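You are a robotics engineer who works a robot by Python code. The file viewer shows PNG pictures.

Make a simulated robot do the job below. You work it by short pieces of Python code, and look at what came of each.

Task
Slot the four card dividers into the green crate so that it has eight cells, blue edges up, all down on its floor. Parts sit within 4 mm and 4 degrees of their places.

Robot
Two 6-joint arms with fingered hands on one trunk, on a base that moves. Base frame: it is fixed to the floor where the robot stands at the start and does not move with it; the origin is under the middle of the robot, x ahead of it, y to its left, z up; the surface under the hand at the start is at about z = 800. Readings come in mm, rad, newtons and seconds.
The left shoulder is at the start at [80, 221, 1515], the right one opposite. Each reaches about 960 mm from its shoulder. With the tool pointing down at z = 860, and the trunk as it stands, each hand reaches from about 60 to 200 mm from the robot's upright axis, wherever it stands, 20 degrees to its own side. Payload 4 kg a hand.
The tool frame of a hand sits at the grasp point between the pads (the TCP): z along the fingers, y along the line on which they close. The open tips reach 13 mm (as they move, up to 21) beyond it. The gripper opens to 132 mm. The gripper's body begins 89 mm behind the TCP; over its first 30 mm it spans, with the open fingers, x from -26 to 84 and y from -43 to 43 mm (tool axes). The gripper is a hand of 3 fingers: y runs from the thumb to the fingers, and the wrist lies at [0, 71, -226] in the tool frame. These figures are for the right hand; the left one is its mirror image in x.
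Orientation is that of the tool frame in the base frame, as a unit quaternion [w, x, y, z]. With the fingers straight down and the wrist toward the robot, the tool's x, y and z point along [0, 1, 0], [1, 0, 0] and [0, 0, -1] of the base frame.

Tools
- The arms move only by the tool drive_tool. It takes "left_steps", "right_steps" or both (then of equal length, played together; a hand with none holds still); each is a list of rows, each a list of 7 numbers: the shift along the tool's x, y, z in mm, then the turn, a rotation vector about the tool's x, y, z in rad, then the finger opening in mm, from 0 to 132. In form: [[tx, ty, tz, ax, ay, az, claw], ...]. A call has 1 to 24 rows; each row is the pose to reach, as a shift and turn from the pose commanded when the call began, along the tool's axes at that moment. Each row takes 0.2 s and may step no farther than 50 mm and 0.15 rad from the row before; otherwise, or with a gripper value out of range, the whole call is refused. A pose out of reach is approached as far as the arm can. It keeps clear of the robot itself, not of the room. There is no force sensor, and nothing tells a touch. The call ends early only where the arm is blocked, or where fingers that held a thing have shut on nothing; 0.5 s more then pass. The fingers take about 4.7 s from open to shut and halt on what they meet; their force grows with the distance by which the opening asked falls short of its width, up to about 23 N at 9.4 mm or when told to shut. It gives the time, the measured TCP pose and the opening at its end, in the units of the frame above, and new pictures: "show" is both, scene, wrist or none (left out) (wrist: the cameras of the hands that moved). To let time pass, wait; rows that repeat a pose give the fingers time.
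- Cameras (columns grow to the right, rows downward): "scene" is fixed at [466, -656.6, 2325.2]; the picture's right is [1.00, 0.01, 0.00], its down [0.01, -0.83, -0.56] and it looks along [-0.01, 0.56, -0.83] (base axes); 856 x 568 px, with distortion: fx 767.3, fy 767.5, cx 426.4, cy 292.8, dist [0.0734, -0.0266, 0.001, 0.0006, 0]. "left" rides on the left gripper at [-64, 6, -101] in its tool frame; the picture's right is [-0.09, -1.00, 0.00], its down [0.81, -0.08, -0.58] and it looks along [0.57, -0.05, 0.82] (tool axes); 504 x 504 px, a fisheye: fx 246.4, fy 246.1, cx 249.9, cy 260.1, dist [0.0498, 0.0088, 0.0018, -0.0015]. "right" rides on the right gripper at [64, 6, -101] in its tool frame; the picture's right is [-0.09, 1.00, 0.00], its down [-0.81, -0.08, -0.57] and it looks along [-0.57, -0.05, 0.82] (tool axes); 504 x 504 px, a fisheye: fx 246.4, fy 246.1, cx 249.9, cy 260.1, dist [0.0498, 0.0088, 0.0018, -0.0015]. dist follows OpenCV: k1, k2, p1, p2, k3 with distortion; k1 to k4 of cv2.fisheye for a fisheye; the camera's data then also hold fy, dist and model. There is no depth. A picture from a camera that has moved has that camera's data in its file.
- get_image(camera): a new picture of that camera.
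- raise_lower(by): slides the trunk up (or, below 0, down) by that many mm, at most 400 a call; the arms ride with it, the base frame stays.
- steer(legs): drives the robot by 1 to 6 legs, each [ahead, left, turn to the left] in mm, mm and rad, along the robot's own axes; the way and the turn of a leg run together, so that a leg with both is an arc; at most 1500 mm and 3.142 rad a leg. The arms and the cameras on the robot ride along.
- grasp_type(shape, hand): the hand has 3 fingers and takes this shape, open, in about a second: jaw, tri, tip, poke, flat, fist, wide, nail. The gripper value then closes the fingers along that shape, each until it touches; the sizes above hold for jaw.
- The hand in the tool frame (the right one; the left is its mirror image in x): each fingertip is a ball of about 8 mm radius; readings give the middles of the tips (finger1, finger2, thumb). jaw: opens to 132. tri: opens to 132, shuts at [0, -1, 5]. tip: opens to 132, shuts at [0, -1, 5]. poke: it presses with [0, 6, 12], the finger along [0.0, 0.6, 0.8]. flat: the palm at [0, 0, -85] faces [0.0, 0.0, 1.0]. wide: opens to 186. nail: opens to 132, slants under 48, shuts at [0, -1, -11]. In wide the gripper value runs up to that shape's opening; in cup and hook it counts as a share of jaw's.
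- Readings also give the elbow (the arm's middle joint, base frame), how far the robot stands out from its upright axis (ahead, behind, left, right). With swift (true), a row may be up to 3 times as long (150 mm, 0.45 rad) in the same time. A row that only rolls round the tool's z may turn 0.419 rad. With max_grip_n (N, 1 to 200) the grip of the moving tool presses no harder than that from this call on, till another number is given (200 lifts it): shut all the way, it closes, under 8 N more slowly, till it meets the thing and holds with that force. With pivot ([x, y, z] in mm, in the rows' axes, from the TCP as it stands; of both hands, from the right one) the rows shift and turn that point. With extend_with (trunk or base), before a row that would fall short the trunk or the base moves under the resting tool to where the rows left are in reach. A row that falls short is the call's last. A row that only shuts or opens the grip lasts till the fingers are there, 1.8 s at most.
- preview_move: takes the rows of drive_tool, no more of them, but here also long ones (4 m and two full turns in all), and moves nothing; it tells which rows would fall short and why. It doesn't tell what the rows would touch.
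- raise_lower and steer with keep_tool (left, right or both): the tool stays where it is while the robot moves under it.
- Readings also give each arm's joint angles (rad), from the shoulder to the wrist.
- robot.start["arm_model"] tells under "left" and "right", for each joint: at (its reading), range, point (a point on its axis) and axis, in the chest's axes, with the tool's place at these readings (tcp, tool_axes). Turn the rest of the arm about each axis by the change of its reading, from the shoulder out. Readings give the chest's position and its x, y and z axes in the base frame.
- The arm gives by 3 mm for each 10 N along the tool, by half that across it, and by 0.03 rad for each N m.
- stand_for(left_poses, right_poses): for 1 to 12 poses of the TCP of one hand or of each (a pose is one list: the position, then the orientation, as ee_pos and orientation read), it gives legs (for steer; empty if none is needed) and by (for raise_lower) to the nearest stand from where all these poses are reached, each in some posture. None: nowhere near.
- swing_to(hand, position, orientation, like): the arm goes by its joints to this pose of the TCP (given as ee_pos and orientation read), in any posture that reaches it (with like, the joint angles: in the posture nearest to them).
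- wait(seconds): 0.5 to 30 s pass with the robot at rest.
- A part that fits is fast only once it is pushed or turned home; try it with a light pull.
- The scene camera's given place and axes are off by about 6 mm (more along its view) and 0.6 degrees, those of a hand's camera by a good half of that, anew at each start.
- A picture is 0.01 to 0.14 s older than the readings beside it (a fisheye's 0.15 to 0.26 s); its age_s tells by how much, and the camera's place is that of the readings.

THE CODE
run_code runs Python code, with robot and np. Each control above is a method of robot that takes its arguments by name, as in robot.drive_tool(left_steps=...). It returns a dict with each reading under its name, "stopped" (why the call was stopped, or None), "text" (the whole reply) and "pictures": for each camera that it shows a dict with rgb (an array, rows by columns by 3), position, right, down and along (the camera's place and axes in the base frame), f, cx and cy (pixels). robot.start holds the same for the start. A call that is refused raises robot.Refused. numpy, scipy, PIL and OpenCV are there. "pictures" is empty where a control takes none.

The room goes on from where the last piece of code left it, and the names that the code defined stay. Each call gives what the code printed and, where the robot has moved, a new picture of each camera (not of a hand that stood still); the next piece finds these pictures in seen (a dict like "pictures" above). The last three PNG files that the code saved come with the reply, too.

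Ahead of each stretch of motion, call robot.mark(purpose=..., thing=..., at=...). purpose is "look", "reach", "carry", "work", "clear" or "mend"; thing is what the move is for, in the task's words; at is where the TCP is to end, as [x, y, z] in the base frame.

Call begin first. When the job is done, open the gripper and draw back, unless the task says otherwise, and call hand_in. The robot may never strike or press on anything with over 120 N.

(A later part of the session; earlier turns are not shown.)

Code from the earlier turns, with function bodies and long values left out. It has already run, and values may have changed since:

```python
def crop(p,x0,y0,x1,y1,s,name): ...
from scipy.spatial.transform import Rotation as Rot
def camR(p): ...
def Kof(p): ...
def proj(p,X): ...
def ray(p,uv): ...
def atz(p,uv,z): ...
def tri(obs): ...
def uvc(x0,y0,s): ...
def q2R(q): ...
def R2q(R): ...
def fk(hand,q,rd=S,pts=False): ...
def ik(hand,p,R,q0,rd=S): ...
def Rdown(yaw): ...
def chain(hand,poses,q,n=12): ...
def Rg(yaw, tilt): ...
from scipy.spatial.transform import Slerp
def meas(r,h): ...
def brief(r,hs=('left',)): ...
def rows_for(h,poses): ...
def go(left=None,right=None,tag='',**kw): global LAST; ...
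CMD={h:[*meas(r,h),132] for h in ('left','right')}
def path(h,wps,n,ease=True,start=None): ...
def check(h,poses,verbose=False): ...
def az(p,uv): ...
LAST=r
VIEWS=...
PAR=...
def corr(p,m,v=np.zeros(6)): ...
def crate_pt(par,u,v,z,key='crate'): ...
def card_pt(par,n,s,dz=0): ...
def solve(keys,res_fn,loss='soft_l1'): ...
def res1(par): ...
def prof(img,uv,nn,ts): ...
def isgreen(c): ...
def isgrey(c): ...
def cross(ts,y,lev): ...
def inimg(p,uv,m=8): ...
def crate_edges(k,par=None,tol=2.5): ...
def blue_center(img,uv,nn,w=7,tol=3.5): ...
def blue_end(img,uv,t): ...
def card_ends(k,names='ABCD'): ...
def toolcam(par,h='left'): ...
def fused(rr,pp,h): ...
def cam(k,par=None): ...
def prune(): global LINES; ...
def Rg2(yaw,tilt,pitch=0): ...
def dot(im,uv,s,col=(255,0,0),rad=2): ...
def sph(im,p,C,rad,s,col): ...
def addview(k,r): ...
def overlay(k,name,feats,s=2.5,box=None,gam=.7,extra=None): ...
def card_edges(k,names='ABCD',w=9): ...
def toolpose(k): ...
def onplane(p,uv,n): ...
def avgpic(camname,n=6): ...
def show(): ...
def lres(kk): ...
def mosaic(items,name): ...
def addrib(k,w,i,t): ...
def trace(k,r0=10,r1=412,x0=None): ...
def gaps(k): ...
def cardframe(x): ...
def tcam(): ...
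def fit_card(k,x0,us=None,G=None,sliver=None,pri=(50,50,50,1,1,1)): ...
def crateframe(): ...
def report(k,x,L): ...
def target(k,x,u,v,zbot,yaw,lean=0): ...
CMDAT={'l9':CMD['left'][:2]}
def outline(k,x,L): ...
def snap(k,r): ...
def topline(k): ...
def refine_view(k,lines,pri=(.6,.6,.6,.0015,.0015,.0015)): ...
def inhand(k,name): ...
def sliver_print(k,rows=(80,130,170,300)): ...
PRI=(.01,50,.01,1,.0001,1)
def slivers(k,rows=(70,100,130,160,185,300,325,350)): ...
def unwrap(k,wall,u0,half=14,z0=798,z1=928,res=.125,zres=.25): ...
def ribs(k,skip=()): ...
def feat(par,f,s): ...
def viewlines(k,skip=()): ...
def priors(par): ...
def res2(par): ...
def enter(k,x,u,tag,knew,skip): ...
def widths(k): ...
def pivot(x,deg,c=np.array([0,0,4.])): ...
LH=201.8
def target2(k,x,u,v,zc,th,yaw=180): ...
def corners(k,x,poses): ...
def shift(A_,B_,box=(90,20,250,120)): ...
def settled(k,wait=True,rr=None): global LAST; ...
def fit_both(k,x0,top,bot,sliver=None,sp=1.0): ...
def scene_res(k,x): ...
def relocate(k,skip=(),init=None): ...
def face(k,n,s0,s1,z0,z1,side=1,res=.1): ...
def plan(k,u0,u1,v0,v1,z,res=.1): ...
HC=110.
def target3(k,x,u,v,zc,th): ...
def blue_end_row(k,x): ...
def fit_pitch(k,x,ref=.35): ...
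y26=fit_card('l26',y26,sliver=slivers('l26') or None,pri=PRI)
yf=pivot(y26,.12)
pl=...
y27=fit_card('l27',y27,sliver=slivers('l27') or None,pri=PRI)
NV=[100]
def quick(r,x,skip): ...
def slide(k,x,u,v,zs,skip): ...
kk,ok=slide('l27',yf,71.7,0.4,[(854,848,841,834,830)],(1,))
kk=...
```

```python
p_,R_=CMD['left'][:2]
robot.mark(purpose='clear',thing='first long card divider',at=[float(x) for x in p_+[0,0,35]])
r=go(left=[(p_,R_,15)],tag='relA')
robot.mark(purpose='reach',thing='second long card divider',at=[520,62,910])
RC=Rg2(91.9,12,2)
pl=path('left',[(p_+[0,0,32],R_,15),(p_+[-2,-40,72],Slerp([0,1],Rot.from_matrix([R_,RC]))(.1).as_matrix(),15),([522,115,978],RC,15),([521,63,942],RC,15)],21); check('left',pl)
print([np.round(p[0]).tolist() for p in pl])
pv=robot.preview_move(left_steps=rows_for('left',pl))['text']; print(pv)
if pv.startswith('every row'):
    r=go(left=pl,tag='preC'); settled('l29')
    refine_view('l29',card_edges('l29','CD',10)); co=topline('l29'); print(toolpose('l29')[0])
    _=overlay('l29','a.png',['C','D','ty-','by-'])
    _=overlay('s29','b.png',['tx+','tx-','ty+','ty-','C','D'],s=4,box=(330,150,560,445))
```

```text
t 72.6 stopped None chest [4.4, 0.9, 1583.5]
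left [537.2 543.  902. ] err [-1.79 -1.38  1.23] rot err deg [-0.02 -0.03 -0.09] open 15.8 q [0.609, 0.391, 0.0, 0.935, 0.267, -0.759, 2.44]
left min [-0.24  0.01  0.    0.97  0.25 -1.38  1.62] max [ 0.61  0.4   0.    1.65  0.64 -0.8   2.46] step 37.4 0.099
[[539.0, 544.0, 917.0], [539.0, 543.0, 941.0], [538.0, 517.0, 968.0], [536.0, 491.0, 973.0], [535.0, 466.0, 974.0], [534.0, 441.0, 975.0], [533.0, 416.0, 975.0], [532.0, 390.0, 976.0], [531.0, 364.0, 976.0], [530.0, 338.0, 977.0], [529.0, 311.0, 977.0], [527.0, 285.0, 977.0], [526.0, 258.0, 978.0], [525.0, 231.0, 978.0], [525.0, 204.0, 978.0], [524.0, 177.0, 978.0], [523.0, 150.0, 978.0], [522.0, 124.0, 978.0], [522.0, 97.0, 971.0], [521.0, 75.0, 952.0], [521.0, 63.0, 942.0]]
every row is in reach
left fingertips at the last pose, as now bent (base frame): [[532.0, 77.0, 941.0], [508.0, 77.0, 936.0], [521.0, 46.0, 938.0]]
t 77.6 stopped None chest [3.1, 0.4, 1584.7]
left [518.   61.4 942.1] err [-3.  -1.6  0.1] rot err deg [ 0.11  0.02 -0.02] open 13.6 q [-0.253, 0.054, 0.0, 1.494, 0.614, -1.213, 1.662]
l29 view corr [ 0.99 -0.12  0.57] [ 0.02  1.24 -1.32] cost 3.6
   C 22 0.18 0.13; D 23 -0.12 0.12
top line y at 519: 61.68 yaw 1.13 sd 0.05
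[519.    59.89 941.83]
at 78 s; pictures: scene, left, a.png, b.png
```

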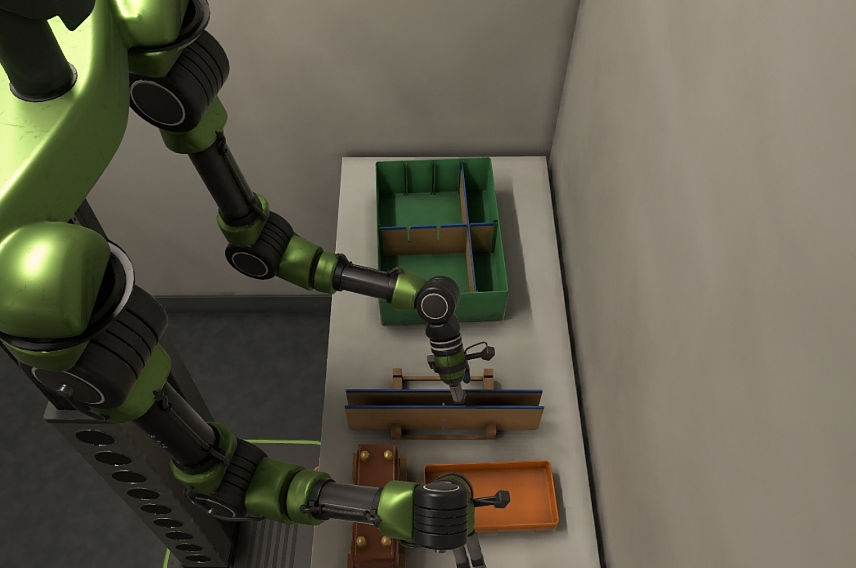

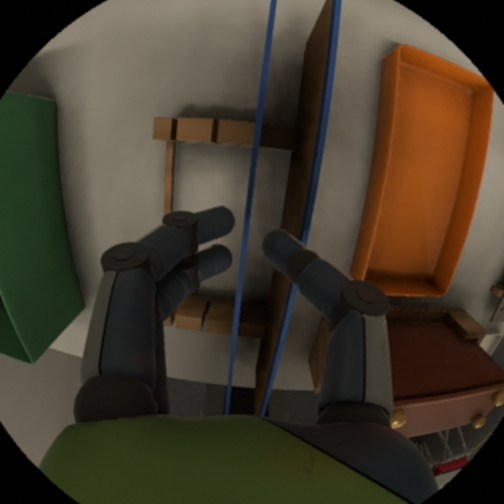

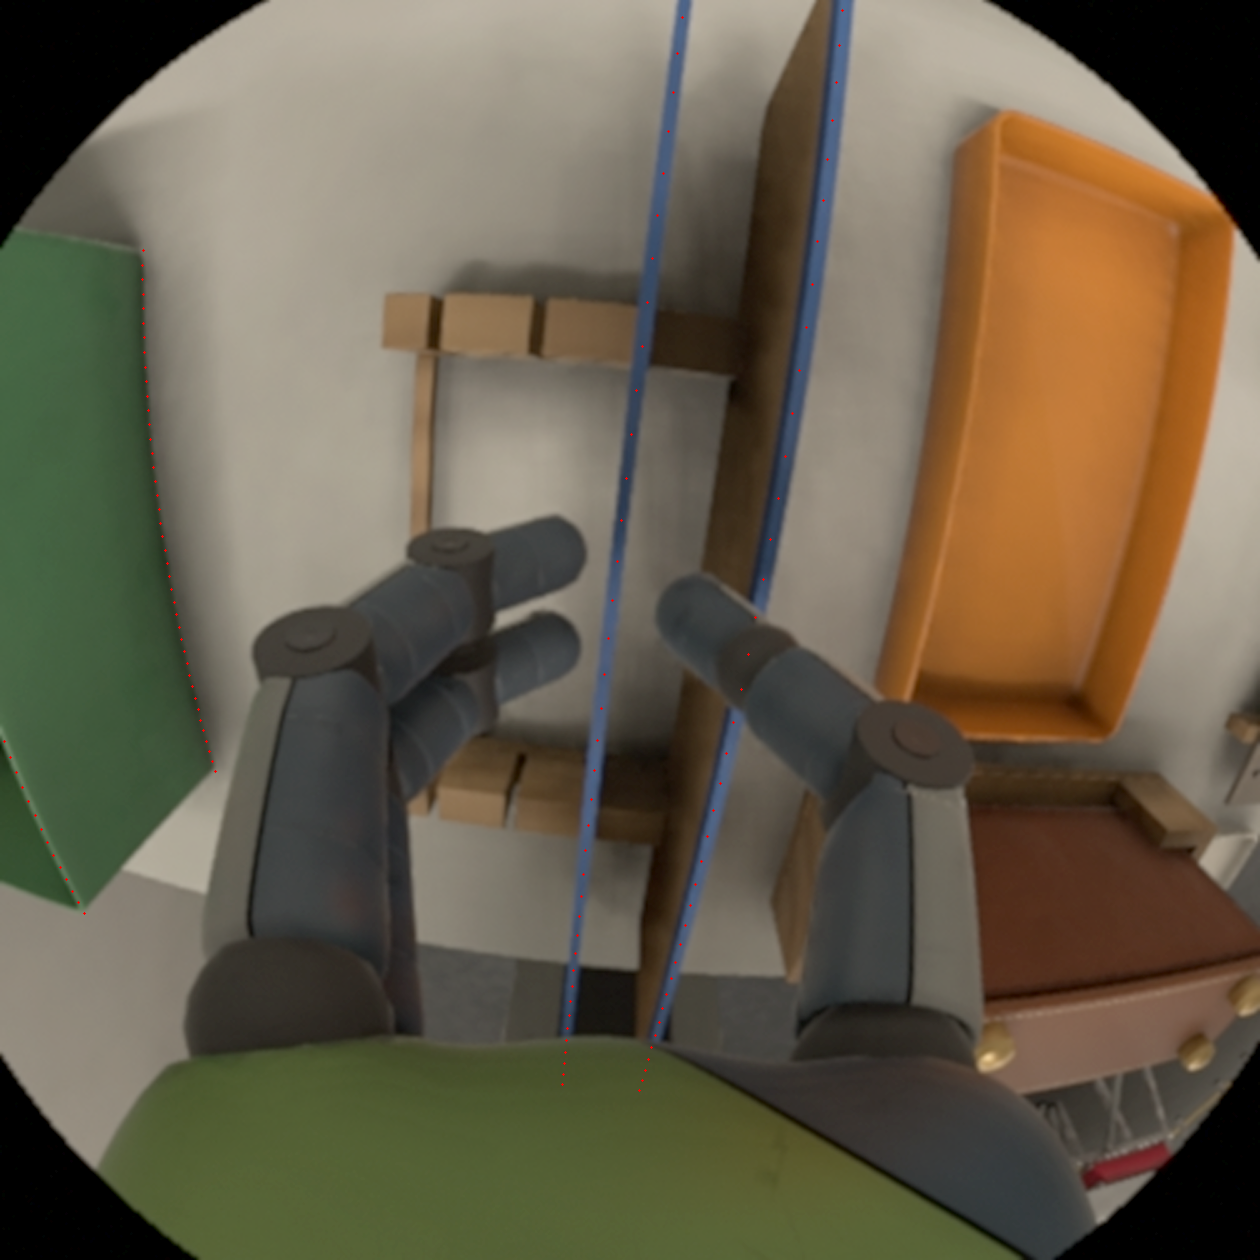

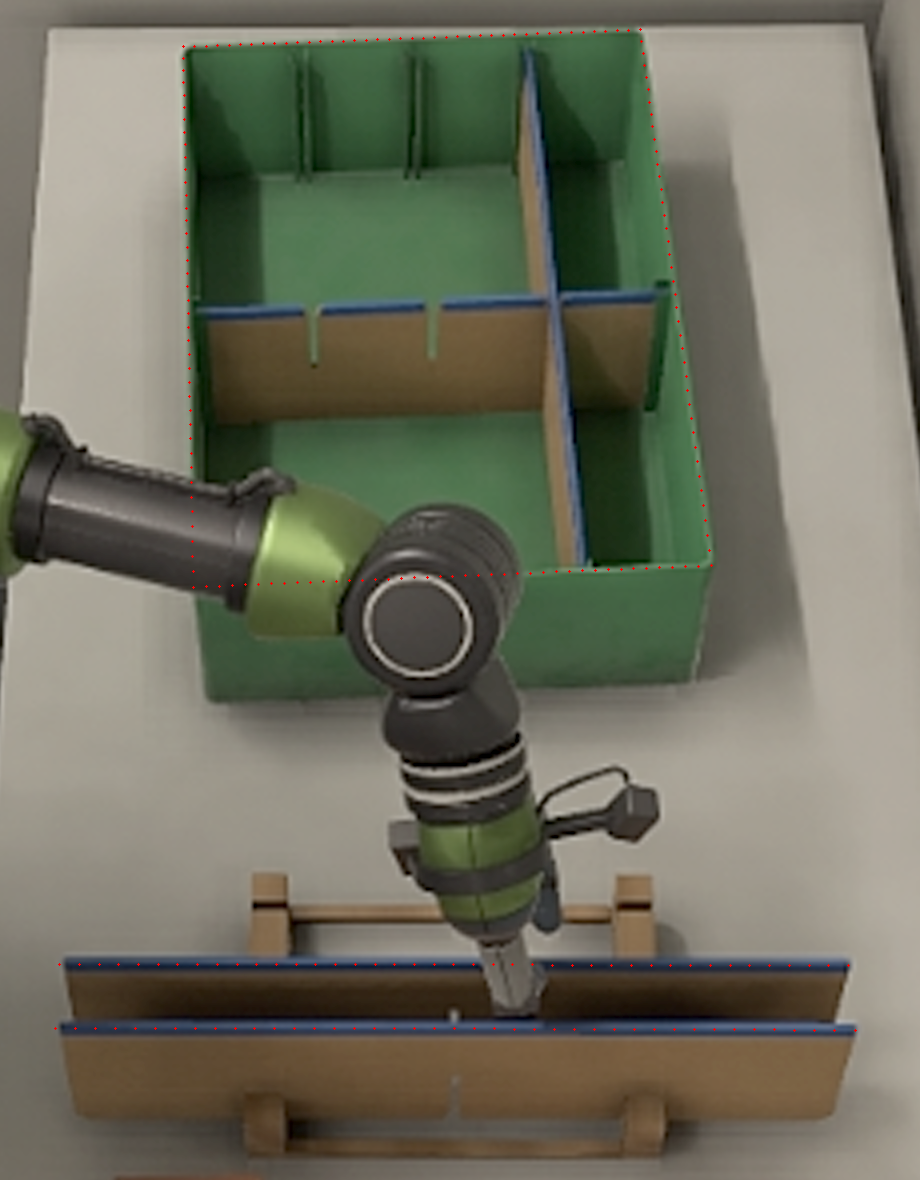

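```python
pg=CMD['left'][0]+[0.3,0.8,0]; pg[2]=910
r=go(left=path('left',[(pg,RC,10)],5)+[(pg,RC,0)],tag='gripC'); snap('l30',r); print(r['left_fingertips'])
_=overlay('l30','a.png',['D','ty-','by-'])
xC=inhand('l30','C')
if r['left_fingertips'][0][1]-r['left_fingertips'][2][1]<20:
    robot.mark(purpose='carry',thing='second long card divider',at=[465,538,904])
    r=go(left=path('left',[(pg+[0,0,134],RC,0)],8),tag='liftC'); snap('l31',r); VIEWS['s31'][1]['rgb']=avgpic('scene',4)
    sliver_print('l31',(80,190))
    xC=fit_card('l31',xC,pri=(.01,50,.01,.001,.0001,1))
    _=overlay('s31','b.png',[],s=6,box=(330,330,560,430),extra=outline('l31',xC,LH))
```

```text
t 81.0 stopped None chest [3.2, 0.3, 1584.7]
left [520.4  60.9 910.7] err [-0.9 -2.9  0.7] rot err deg [ 0.11  0.02 -0.02] open 0.2 q [-0.25, 0.072, 0.0, 1.382, 0.639, -1.138, 1.599]
[[-12.1, 7.1, 5.0], [12.4, 6.8, 4.9], [0.4, -6.4, 2.8]]
top line y at 519: 62.37 yaw 1.06 sd 0.06
tcp [519.93  61.86 910.65]
[ 32.73   1.62 -15.51] [ 3.3  12.06  1.25]
t 83.2 stopped None chest [3.3, 0.3, 1584.7]
left [ 520.1   63.6 1043.2] err [-1.2 -0.2 -0.8] rot err deg [ 0.11  0.02 -0.02] open 0.2 q [-0.246, 0.058, 0.0, 1.789, 0.578, -1.463, 1.829]
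80 258
[[121 122 122 112  82  50  38  36  36  36  38  43  59  80  99 114 119 118 116 115 114]
 [113 114 115 109  85  60  53  54  55  54  55  53  59  68  82  99 108 109 108 108 106]
 [ 98  99 103 104  92  79  80  85  86  85  84  77  72  66  70  83  92  94  93  93  91]]
190 244
[[140 140 140 129  95  50  25  25  26  26  29  38  56  82 105 119 124 123 122 120 118]
 [130 130 131 122  92  52  33  35  36  36  36  39  49  68  90 106 113 114 113 112 109]
 [113 113 115 110  89  58  47  53  54  54  52  49  49  58  75  89  97  98  97  96  95]]
card in tool [ 32.73   2.44 -15.51] deg [ 3.3  12.06  1.73] cost 5.1
at 83 s; pictures: scene, left, a.png, b.png
```

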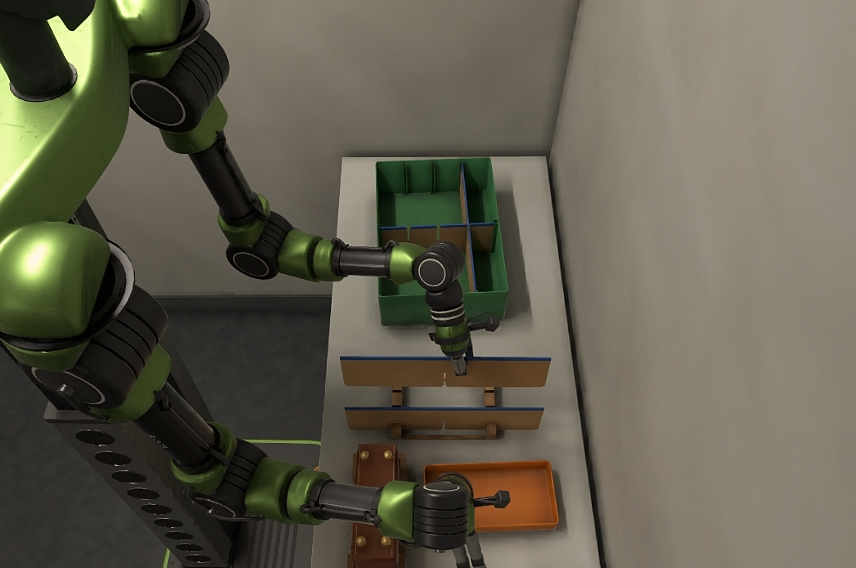

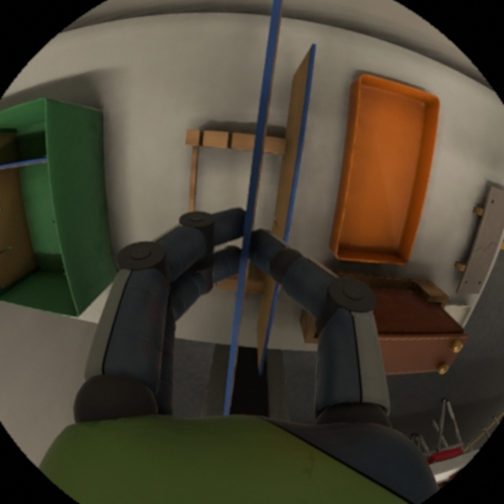

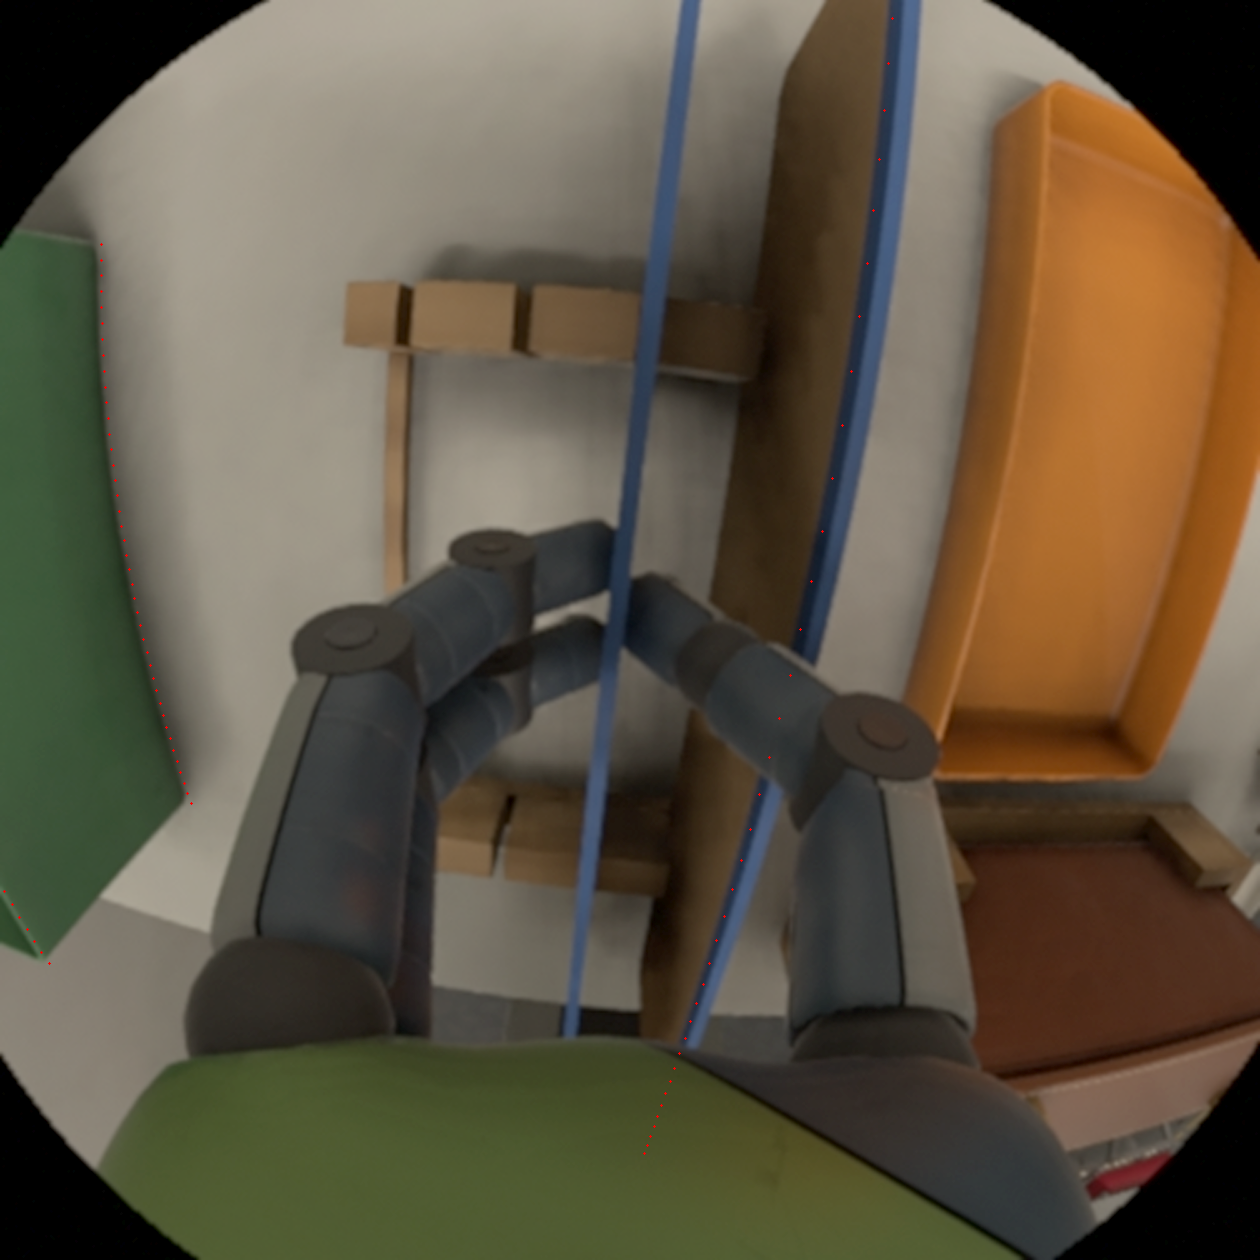

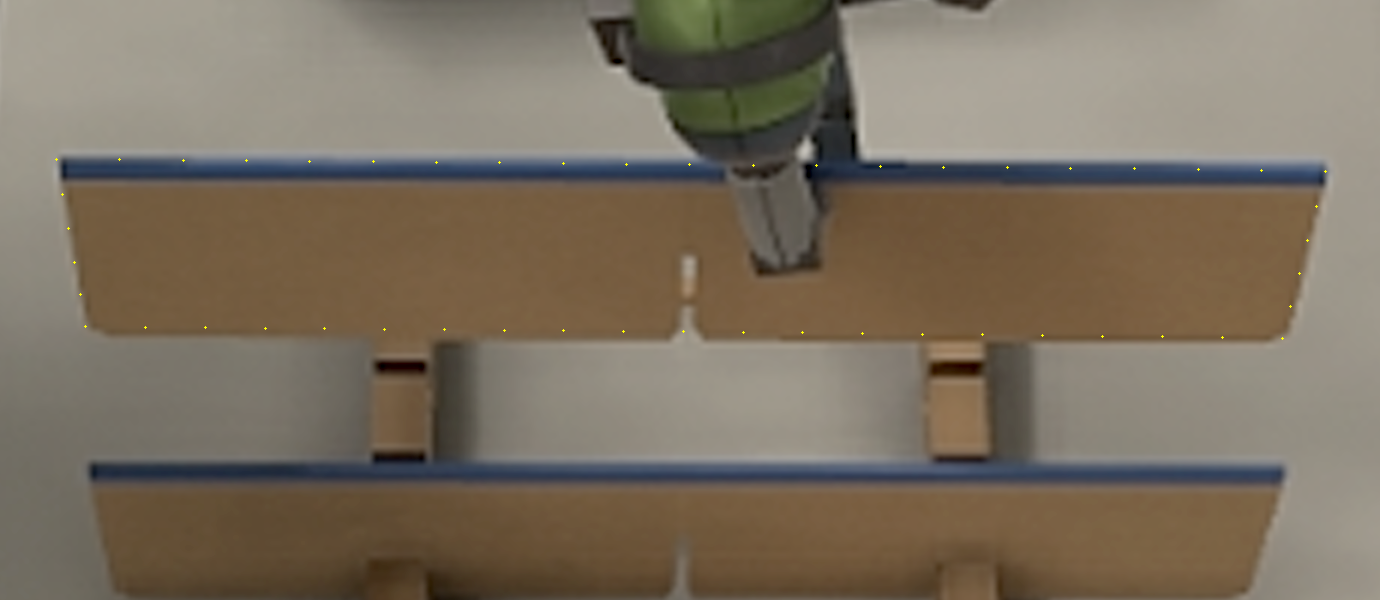

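```python
xC=pivot(xC,-.4); xC=fit_card('l31',xC,sliver=[(80,2.4),(190,2.0)],pri=PRI)
def carry(k,x,u,tag,knew,skip,n=17):
    pT,RT,_=target3(k,x,u,3.0,929,-2.7); print(pT)
    pl=path('left',[(pT,RT,0)],n); pl=[(p+[0,0,14*np.sin(np.pi*min(1,(i+1)/n))],R,g) for i,(p,R,g) in enumerate(pl)]; check('left',pl)
    o_,Rc_=cardframe(x); print('lowest',[round(min((p+R@(o_+Rc_@[s*202,0,HC]))[2] for s in(-1,1))) for p,R,g in pl])
    pv=robot.preview_move(left_steps=rows_for('left',pl))['text']; print(pv)
    if not pv.startswith('every row'): return x
    go(left=pl,tag=tag); settled(knew); relocate(knew,skip)
    y=fit_card(knew,x,sliver=slivers(knew) or None,pri=PRI); report(knew,y,LH); fit_pitch(knew,y); scene_res(knew,y)
    overlay(knew,'a.png',['tx+','tx-','ty+','ty-','S'])
    c0=int(proj(cam('s'+knew[1:]),crate_pt(PAR,u,-194.5,917))[0,0])
    overlay('s'+knew[1:],'c.png',['ty-'],s=16,box=(c0-16,240,c0+16,302),extra=np.vstack([outline(knew,y,LH),crate_pt(PAR,np.array([u-5,u+5]),-194.5,917)]))
    return y
xC=carry('l31',xC,0,'hoverC','l32',(0,1))
```

```text
card in tool [ 32.86   2.44 -15.28] deg [ 3.99 11.66  1.71] cost 5.3
[ 466.37  536.39 1042.18]
left min [-0.21 -0.07  0.    1.69  0.15 -1.46  1.84] max [ 0.65  0.12  0.    1.96  0.58 -1.17  2.49] step 30.8 0.105
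lowest [944, 946, 948, 950, 951, 952, 952, 952, 951, 950, 948, 946, 943, 940, 936, 933, 930]
every row is in reach
left fingertips at the last pose, as now bent (base frame): [[456.0, 547.0, 1042.0], [458.0, 524.0, 1036.0], [471.0, 537.0, 1040.0]]
t 87.1 stopped None chest [3.3, 0.8, 1584.9]
left [ 464.5  535.6 1043. ] err [-1.87 -0.79  0.82] rot err deg [-0.09  0.09 -0.1 ] open 0.2 q [0.651, 0.108, 0.0, 1.724, 0.159, -1.183, 2.482]
crate moved [-0.18  7.92] 0.5947528450331864 view [-0.27  0.46  0.76] [-0.32 -0.81 -0.53] cost 5.0
   l32 ty+ 29 -0.01; l32 ty- 6 -0.09; l32 gy+-1 4 -0.07; l32 gy--1 4 -0.06; l32 S 13 0.05; s32 tx- 12 0.02; s32 by- 26 -0.15; s32 gy+-1 4 0.07
sliver []
card in tool [ 32.86   2.41 -15.28] deg [ 3.99 11.66  1.75] cost 4.4
   top cam end [   0.31  199.19 1057.78]
   top mid [  -0.94   -2.41 1048.92]
   top other [  -2.19 -204.01 1040.05]
   bot cam end [ -0.13 204.03 947.89]
   bot mid [ -1.38   2.42 939.02]
   bot other [  -2.64 -199.18  930.16]
   true-cmd [-1.87 -0.79 -0.1 ] [-0.06  0.15 -0.15]
l32 pivot 0.90
l32 top right edge 1.92  bottom left edge -0.51  end right edge 1.70  blue end row [-0.94]
at 88 s; pictures: scene, left, a.png, c.png
```

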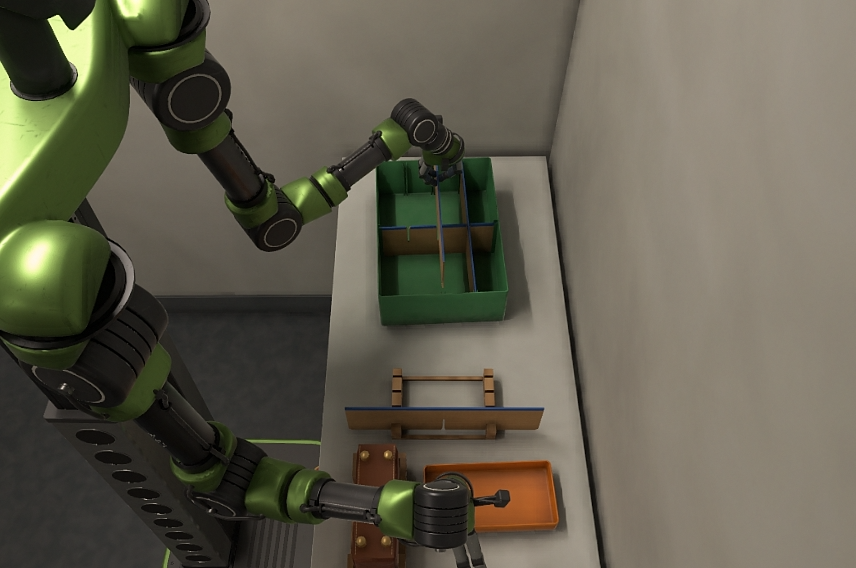

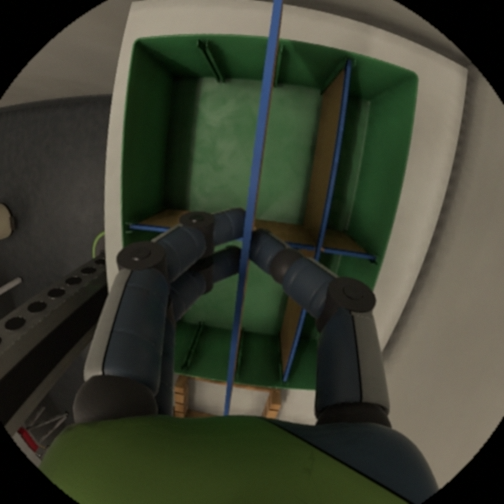

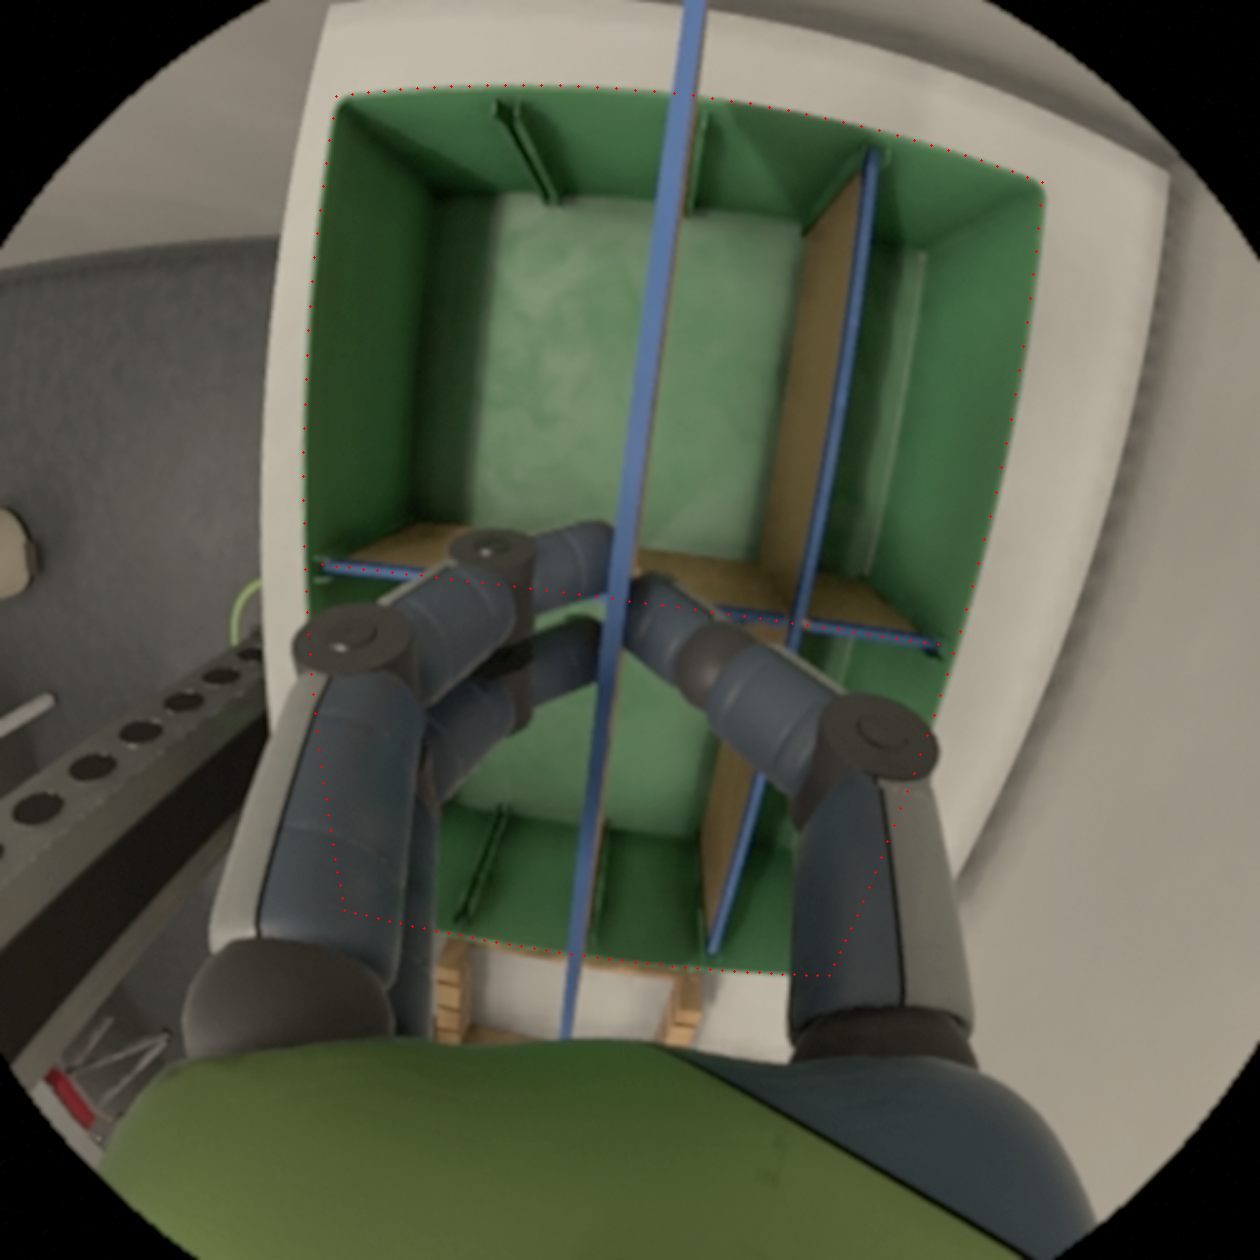

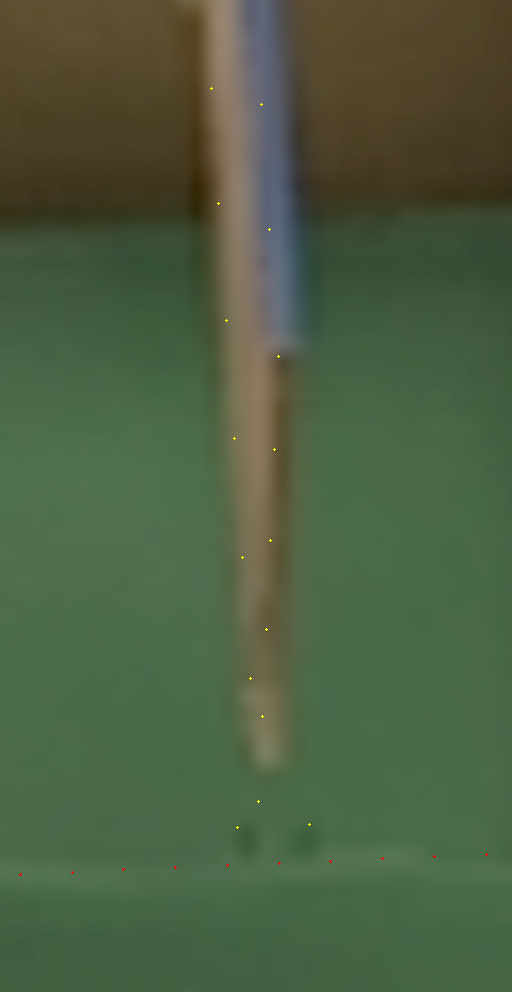

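```python
def start_in(k,x,u,tag,knew,skip,ref):
    pl=[target3(k,x,u,v,z,th) for v,z,th in((2.4,927,-2.7),(2.3,922,-2.7),(2.2,916,-2.7),(2.0,910,-2.7),(1.4,905.5,-2.7),(0,903.7,-2.7),(-1.4,903.5,-2.6),(-1.8,903.5,-2.1),(-1.8,903.5,-1.4),(-1.8,903.5,-.7),(-1.8,903.5,-.2),(-1.8,903.5,0))]
    go(left=pl,tag=tag); settled(knew); relocate(knew,skip)
    xf=fit_card(knew,x,sliver=slivers(knew) or None,pri=PRI); y=fit_pitch(knew,xf,ref); report(knew,xf,LH); report(knew,y,LH)
    overlay(knew,'a.png',['tx+','tx-','ty+','ty-','S'])
    c0=int(proj(cam('s'+knew[1:]),crate_pt(PAR,u,-194.5,917))[0,0])
    overlay('s'+knew[1:],'c.png',['ty-'],s=16,box=(c0-16,240,c0+16,302),extra=np.vstack([outline(knew,y,LH),crate_pt(PAR,np.array([u-5,u+5]),-194.5,917)]))
    return xf
refC=blue_end_row('l32',xC); print(refC)
xC2=start_in('l32',xC,-0.2,'levelC','l33',(0,1),refC)
```

```text
-0.7425974312780568
t 90.2 stopped None chest [3.2, 0.7, 1584.9]
left [ 464.6  535.2 1005.5] err [-2.31 -1.51  0.29] rot err deg [ 0.09 -0.06 -0.01] open 0.2 q [0.668, 0.112, 0.0, 1.616, 0.206, -1.1, 2.463]
crate moved [-0.26  7.61] 0.5997098955909502 view [0.16 0.04 0.76] [ 0.88  0.14 -0.15] cost 4.8
   l33 ty+ 18 0.01; l33 ty- 16 -0.12; l33 gy+-1 4 -0.06; l33 gy--1 4 -0.11; l33 S 15 0.04; s33 tx- 6 0.06; s33 by- 28 -0.06; s33 gy+-1 4 0.03
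sliver []
card in tool [ 32.86   2.32 -15.28] deg [ 3.99 11.66  1.96] cost 5.0
l33 pivot 0.23
   top cam end [   0.57  199.75 1013.58]
   top mid [   0.18   -2.05 1013.33]
   top other [  -0.2  -203.85 1013.09]
   bot cam end [  0.94 199.88 903.58]
   bot mid [  0.56  -1.92 903.33]
   bot other [   0.17 -203.72  903.09]
   true-cmd [-1.68 -1.32 -0.21] [ 0.04 -0.04 -0.04]
   top cam end [   0.52  199.8  1012.92]
   top mid [   0.19   -2.   1013.48]
   top other [  -0.14 -203.8  1014.03]
   bot cam end [  0.91 199.5  902.92]
   bot mid [  0.58  -2.3  903.48]
   bot other [   0.25 -204.1   904.03]
   true-cmd [-1.68 -1.32 -0.21] [ 0.04 -0.04 -0.04]
at 91 s; pictures: scene, left, a.png, c.png
```

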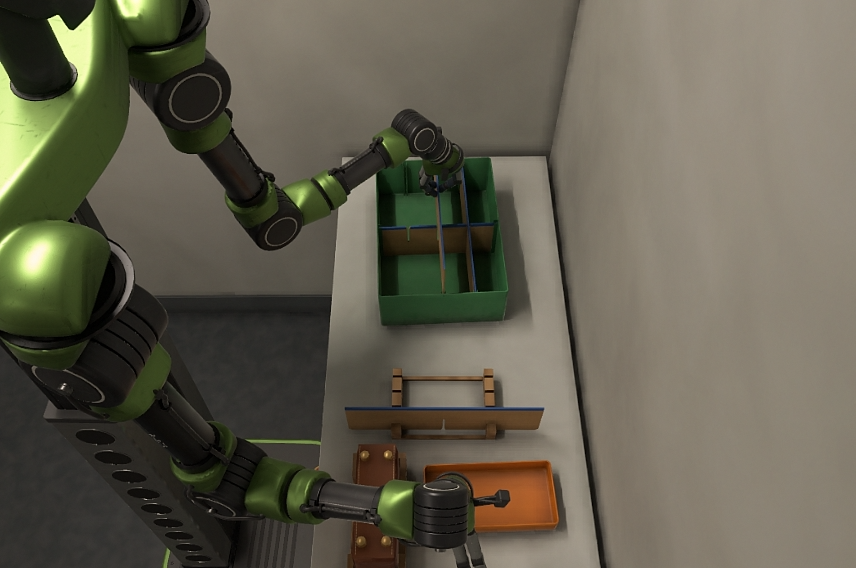

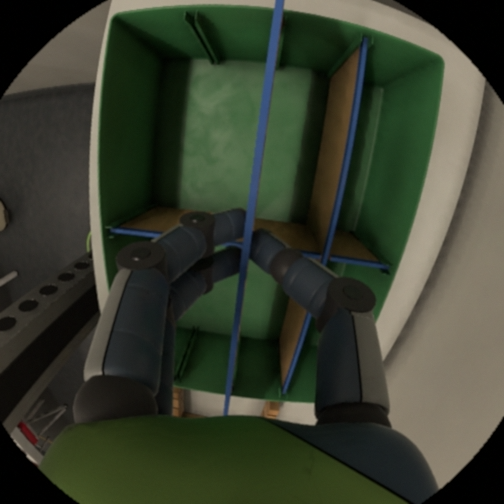

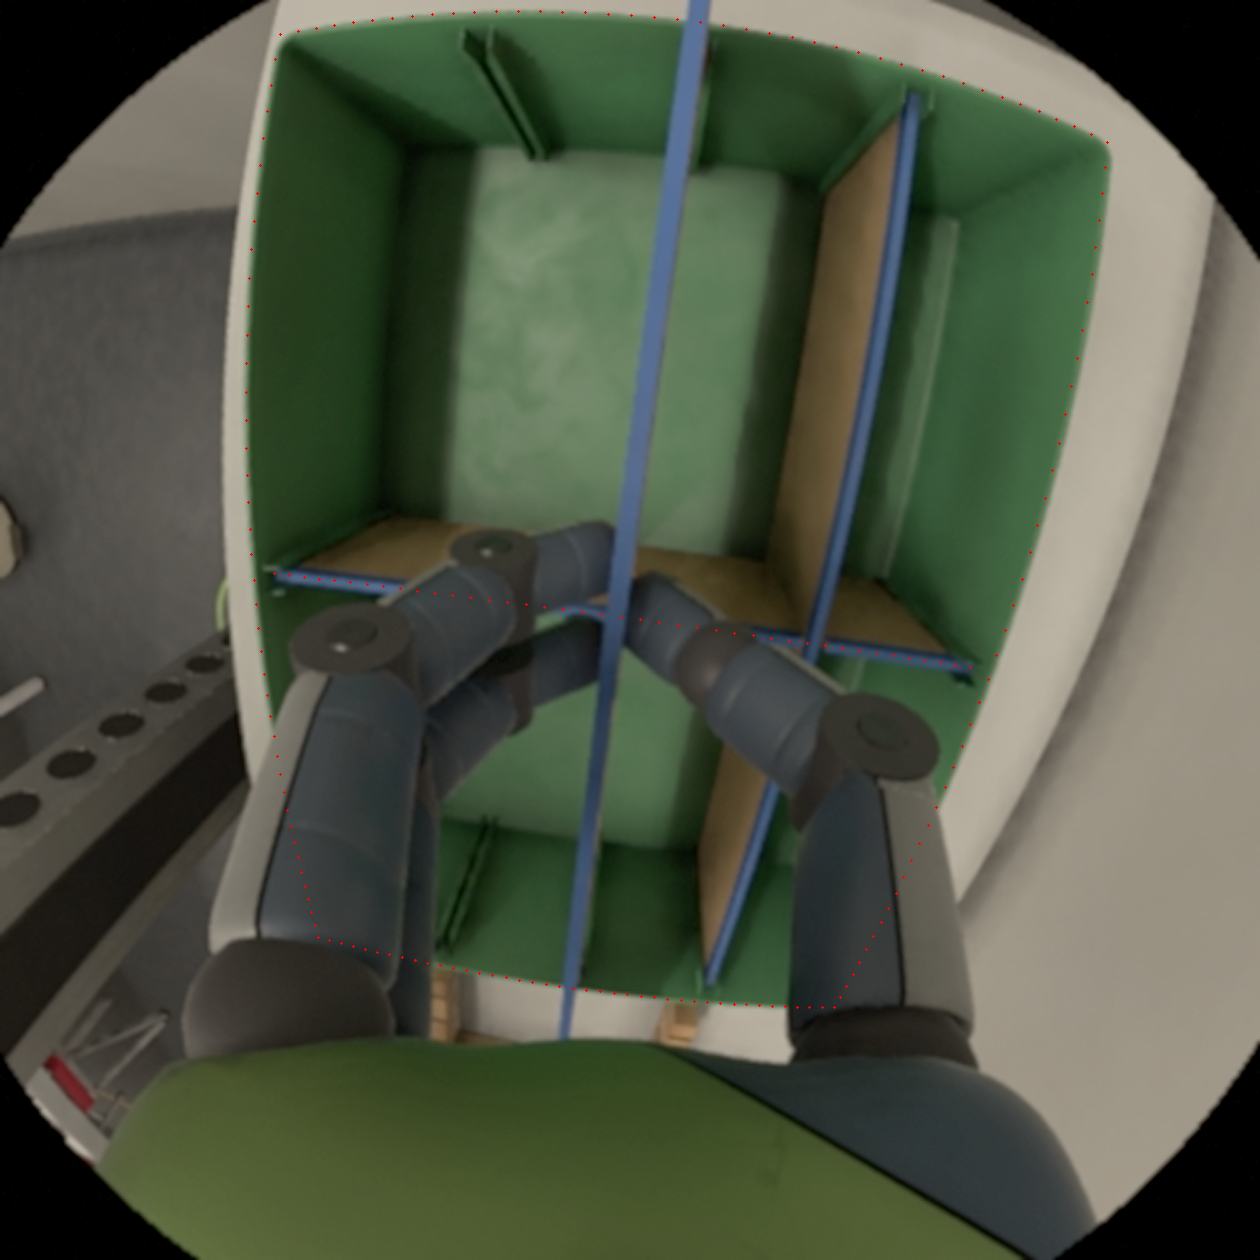

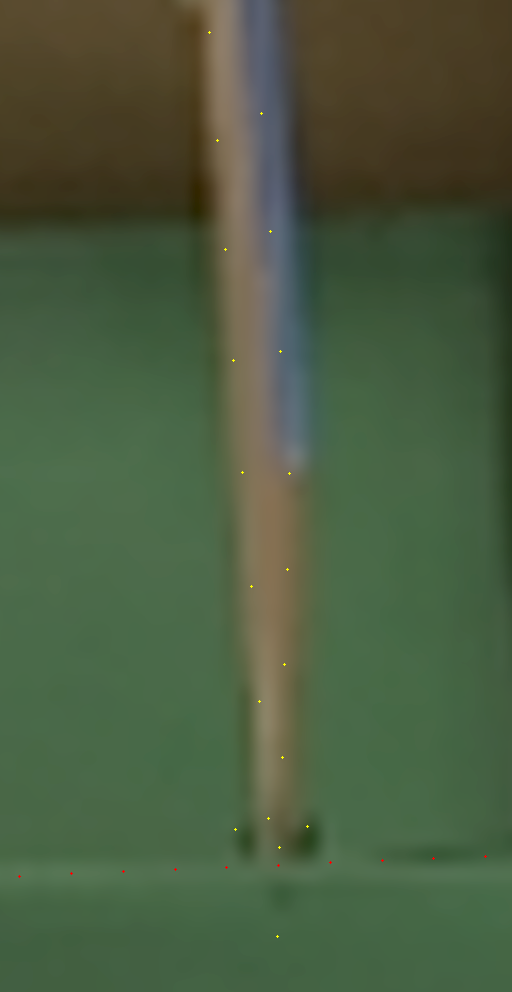

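```python
def quick(r,x,skip,ref):
    NV[0]+=1; k='l%d'%NV[0]; addview(k,r); CMDAT[k]=CMD['left'][:2]; s='s'+k[1:]; VIEWS[s]=('scene',dict(r['pictures']['scene'])); VIEWS[s][1]['rgb']=avgpic('scene',3); PAR['v'+s]=np.zeros(6)
    VIEWS[k][1]['rgb']=np.asarray(VIEWS[k][1]['rgb'],float)
    y=fit_pitch(k,x,ref); pv_=np.degrees(y[4]-x[4]); ez=r['left_ee_pos'][2]-CMD['left'][0][2]
    pt,Rt=toolpose(k); o_,R=cardframe(x); oc,Rcr=crateframe(); print('   free bottom mid',Rcr.T@(pt+Rt@(o_+R@[0,0,HC])-oc),'top mid',Rcr.T@(pt+Rt@o_-oc))
    return k,pv_,ez
def slide(k,x,u,v,zs,skip,ref):
    c0=np.array(LAST['chest position'])
    for seg in zs:
        r=go(left=[target3(k,x,u,v,z,0) for z in seg],tag='slide'); kk,pv_,ez=quick(r,x,skip,ref)
        if abs(pv_)>1.1 or ez>3.2: print('HALT'); return kk,False
    return kk,True
kk,ok=slide('l33',xC2,0,-1.5,[(901,896,890,886),(880,871,862,857),(852,844,836,831)],(0,1),refC-.2)
_=overlay('s'+kk[1:],'b.png',['tx+','tx-','ty+','ty-','by-'],s=7,box=(365,150,520,335),extra=outline(kk,xC2,LH))
```

```text
t 92.0 stopped None chest [3.3, 0.7, 1584.9]
left [463.8 535.8 987.7] err [-2.79 -1.43 -0.13] rot err deg [ 0.17 -0.25 -0.12] open 0.2 q [0.67, 0.11, 0.0, 1.569, 0.213, -1.051, 2.449]
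l104 pivot -0.52
   free bottom mid [ -0.47  -0.72 886.7 ] top mid [ -1.03  -0.83 996.7 ]
t 93.2 stopped None chest [3.4, 0.8, 1584.9]
left [465.  536.2 959.6] err [-1.59 -1.03  0.77] rot err deg [ 0.17 -0.25 -0.12] open 0.2 q [0.67, 0.113, 0.0, 1.48, 0.225, -0.969, 2.429]
l105 pivot -0.74
   free bottom mid [ -0.17  -0.47 857.86] top mid [ -0.39  -0.55 967.86]
t 94.6 stopped None chest [3.3, 0.7, 1584.9]
left [464.3 536.7 933.5] err [-2.29 -0.53  0.67] rot err deg [ 0.17 -0.25 -0.12] open 0.2 q [0.67, 0.124, 0.0, 1.391, 0.239, -0.892, 2.405]
l106 pivot -0.53
   free bottom mid [  0.21  -0.63 831.94] top mid [ -0.32  -0.52 941.94]
at 95 s; pictures: scene, left, b.png
```

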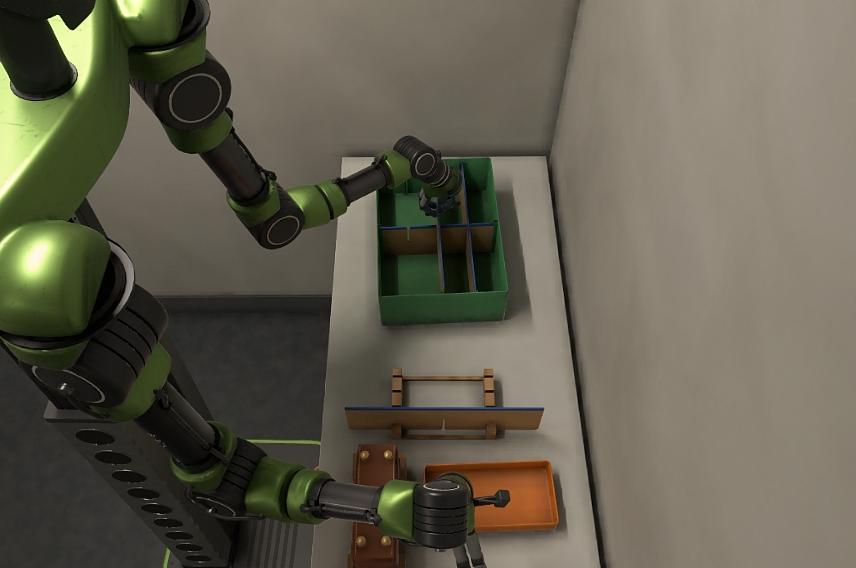

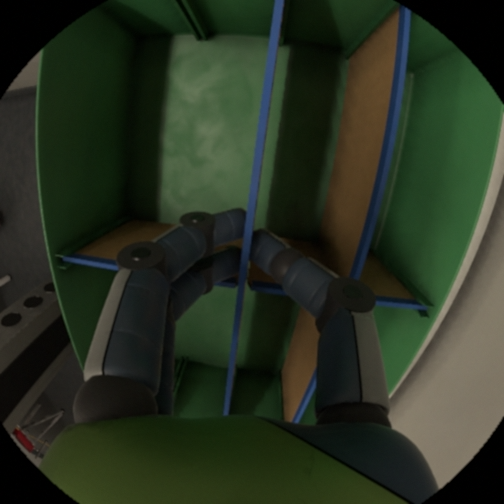

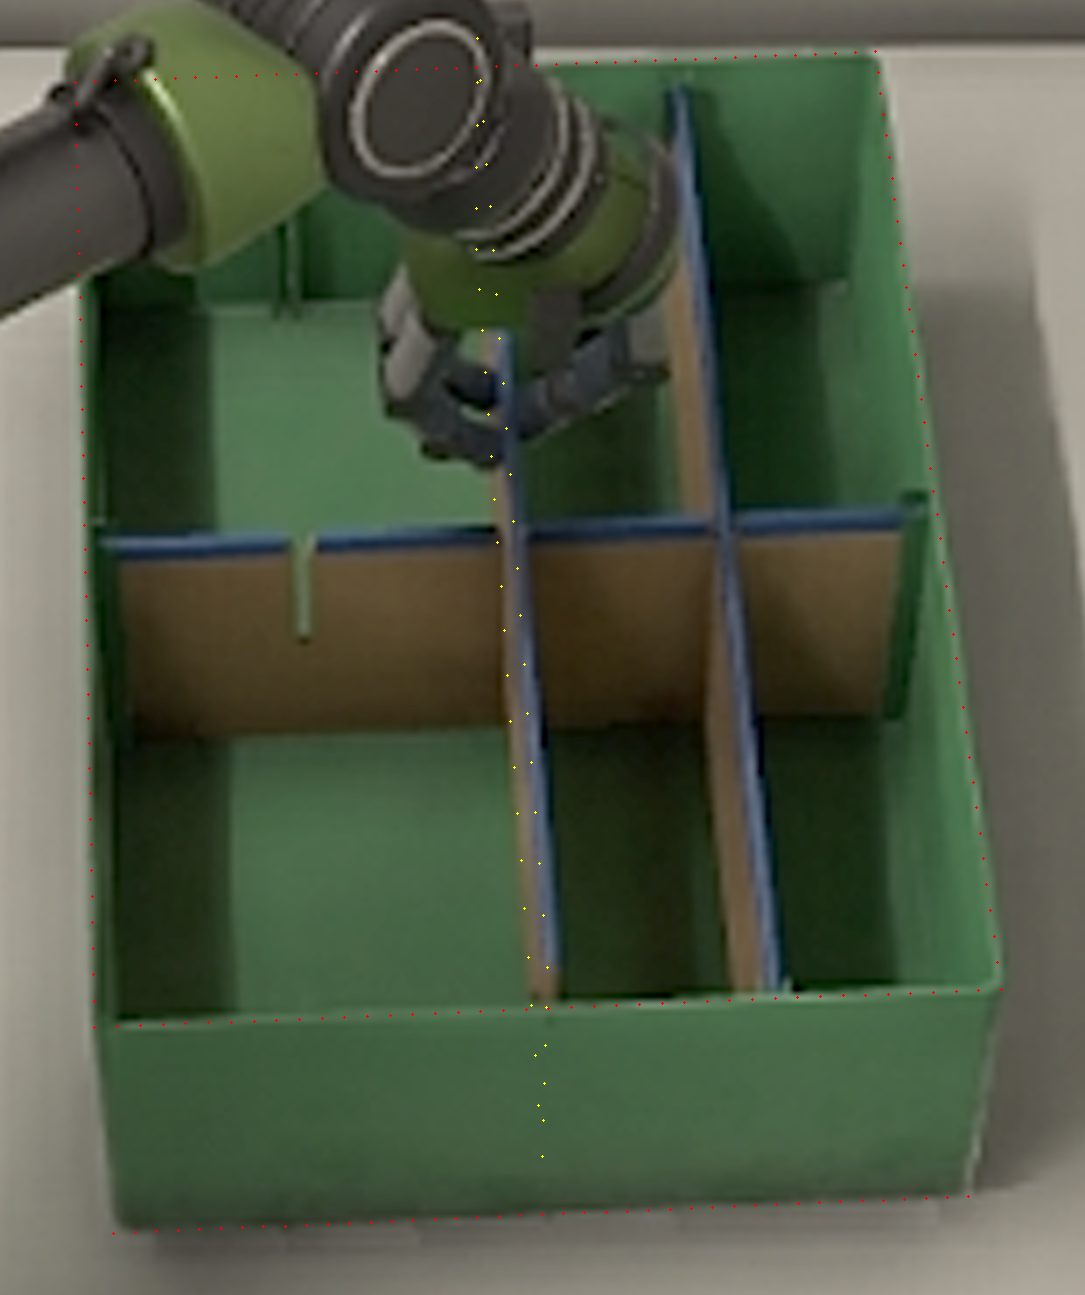

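```python
r=go(left=[target3('l33',xC2,0,-1.5,z,0) for z in(826,818,811,806,803)],tag='floorC')
if r['left_ee_pos'][2]-CMD['left'][0][2]<3.5:
    p_,R_=CMD['left'][:2]
    robot.mark(purpose='clear',thing='second long card divider',at=[float(x) for x in p_+[0,0,35]])
    r=go(left=[(p_,R_,15)],tag='relC')
snap('l34',r); report('l34',xC2,LH)
_=overlay('l34','a.png',['tx+','tx-','ty+','ty-','S'])
```

```text
t 95.9 stopped None chest [3.3, 0.7, 1584.9]
left [465.  535.9 906.6] err [-1.59 -1.33  1.77] rot err deg [ 0.17 -0.25 -0.12] open 0.2 q [0.67, 0.141, 0.0, 1.288, 0.257, -0.808, 2.377]
t 97.2 stopped None chest [3.3, 0.7, 1584.9]
left [465.  535.8 906.6] err [-1.59 -1.43  1.77] rot err deg [ 0.17 -0.25 -0.12] open 15.6 q [0.67, 0.141, 0.0, 1.288, 0.257, -0.808, 2.377]
   top cam end [ -0.   200.58 915.38]
   top mid [ -0.47  -1.22 914.96]
   top other [  -0.93 -203.02  914.54]
   bot cam end [  0.29 200.81 805.38]
   bot mid [ -0.17  -0.99 804.96]
   bot other [  -0.64 -202.79  804.54]
   true-cmd [-2.06 -1.05  1.83] [ 0.17 -0.18 -0.17]
at 97 s; pictures: scene, left, a.png
```

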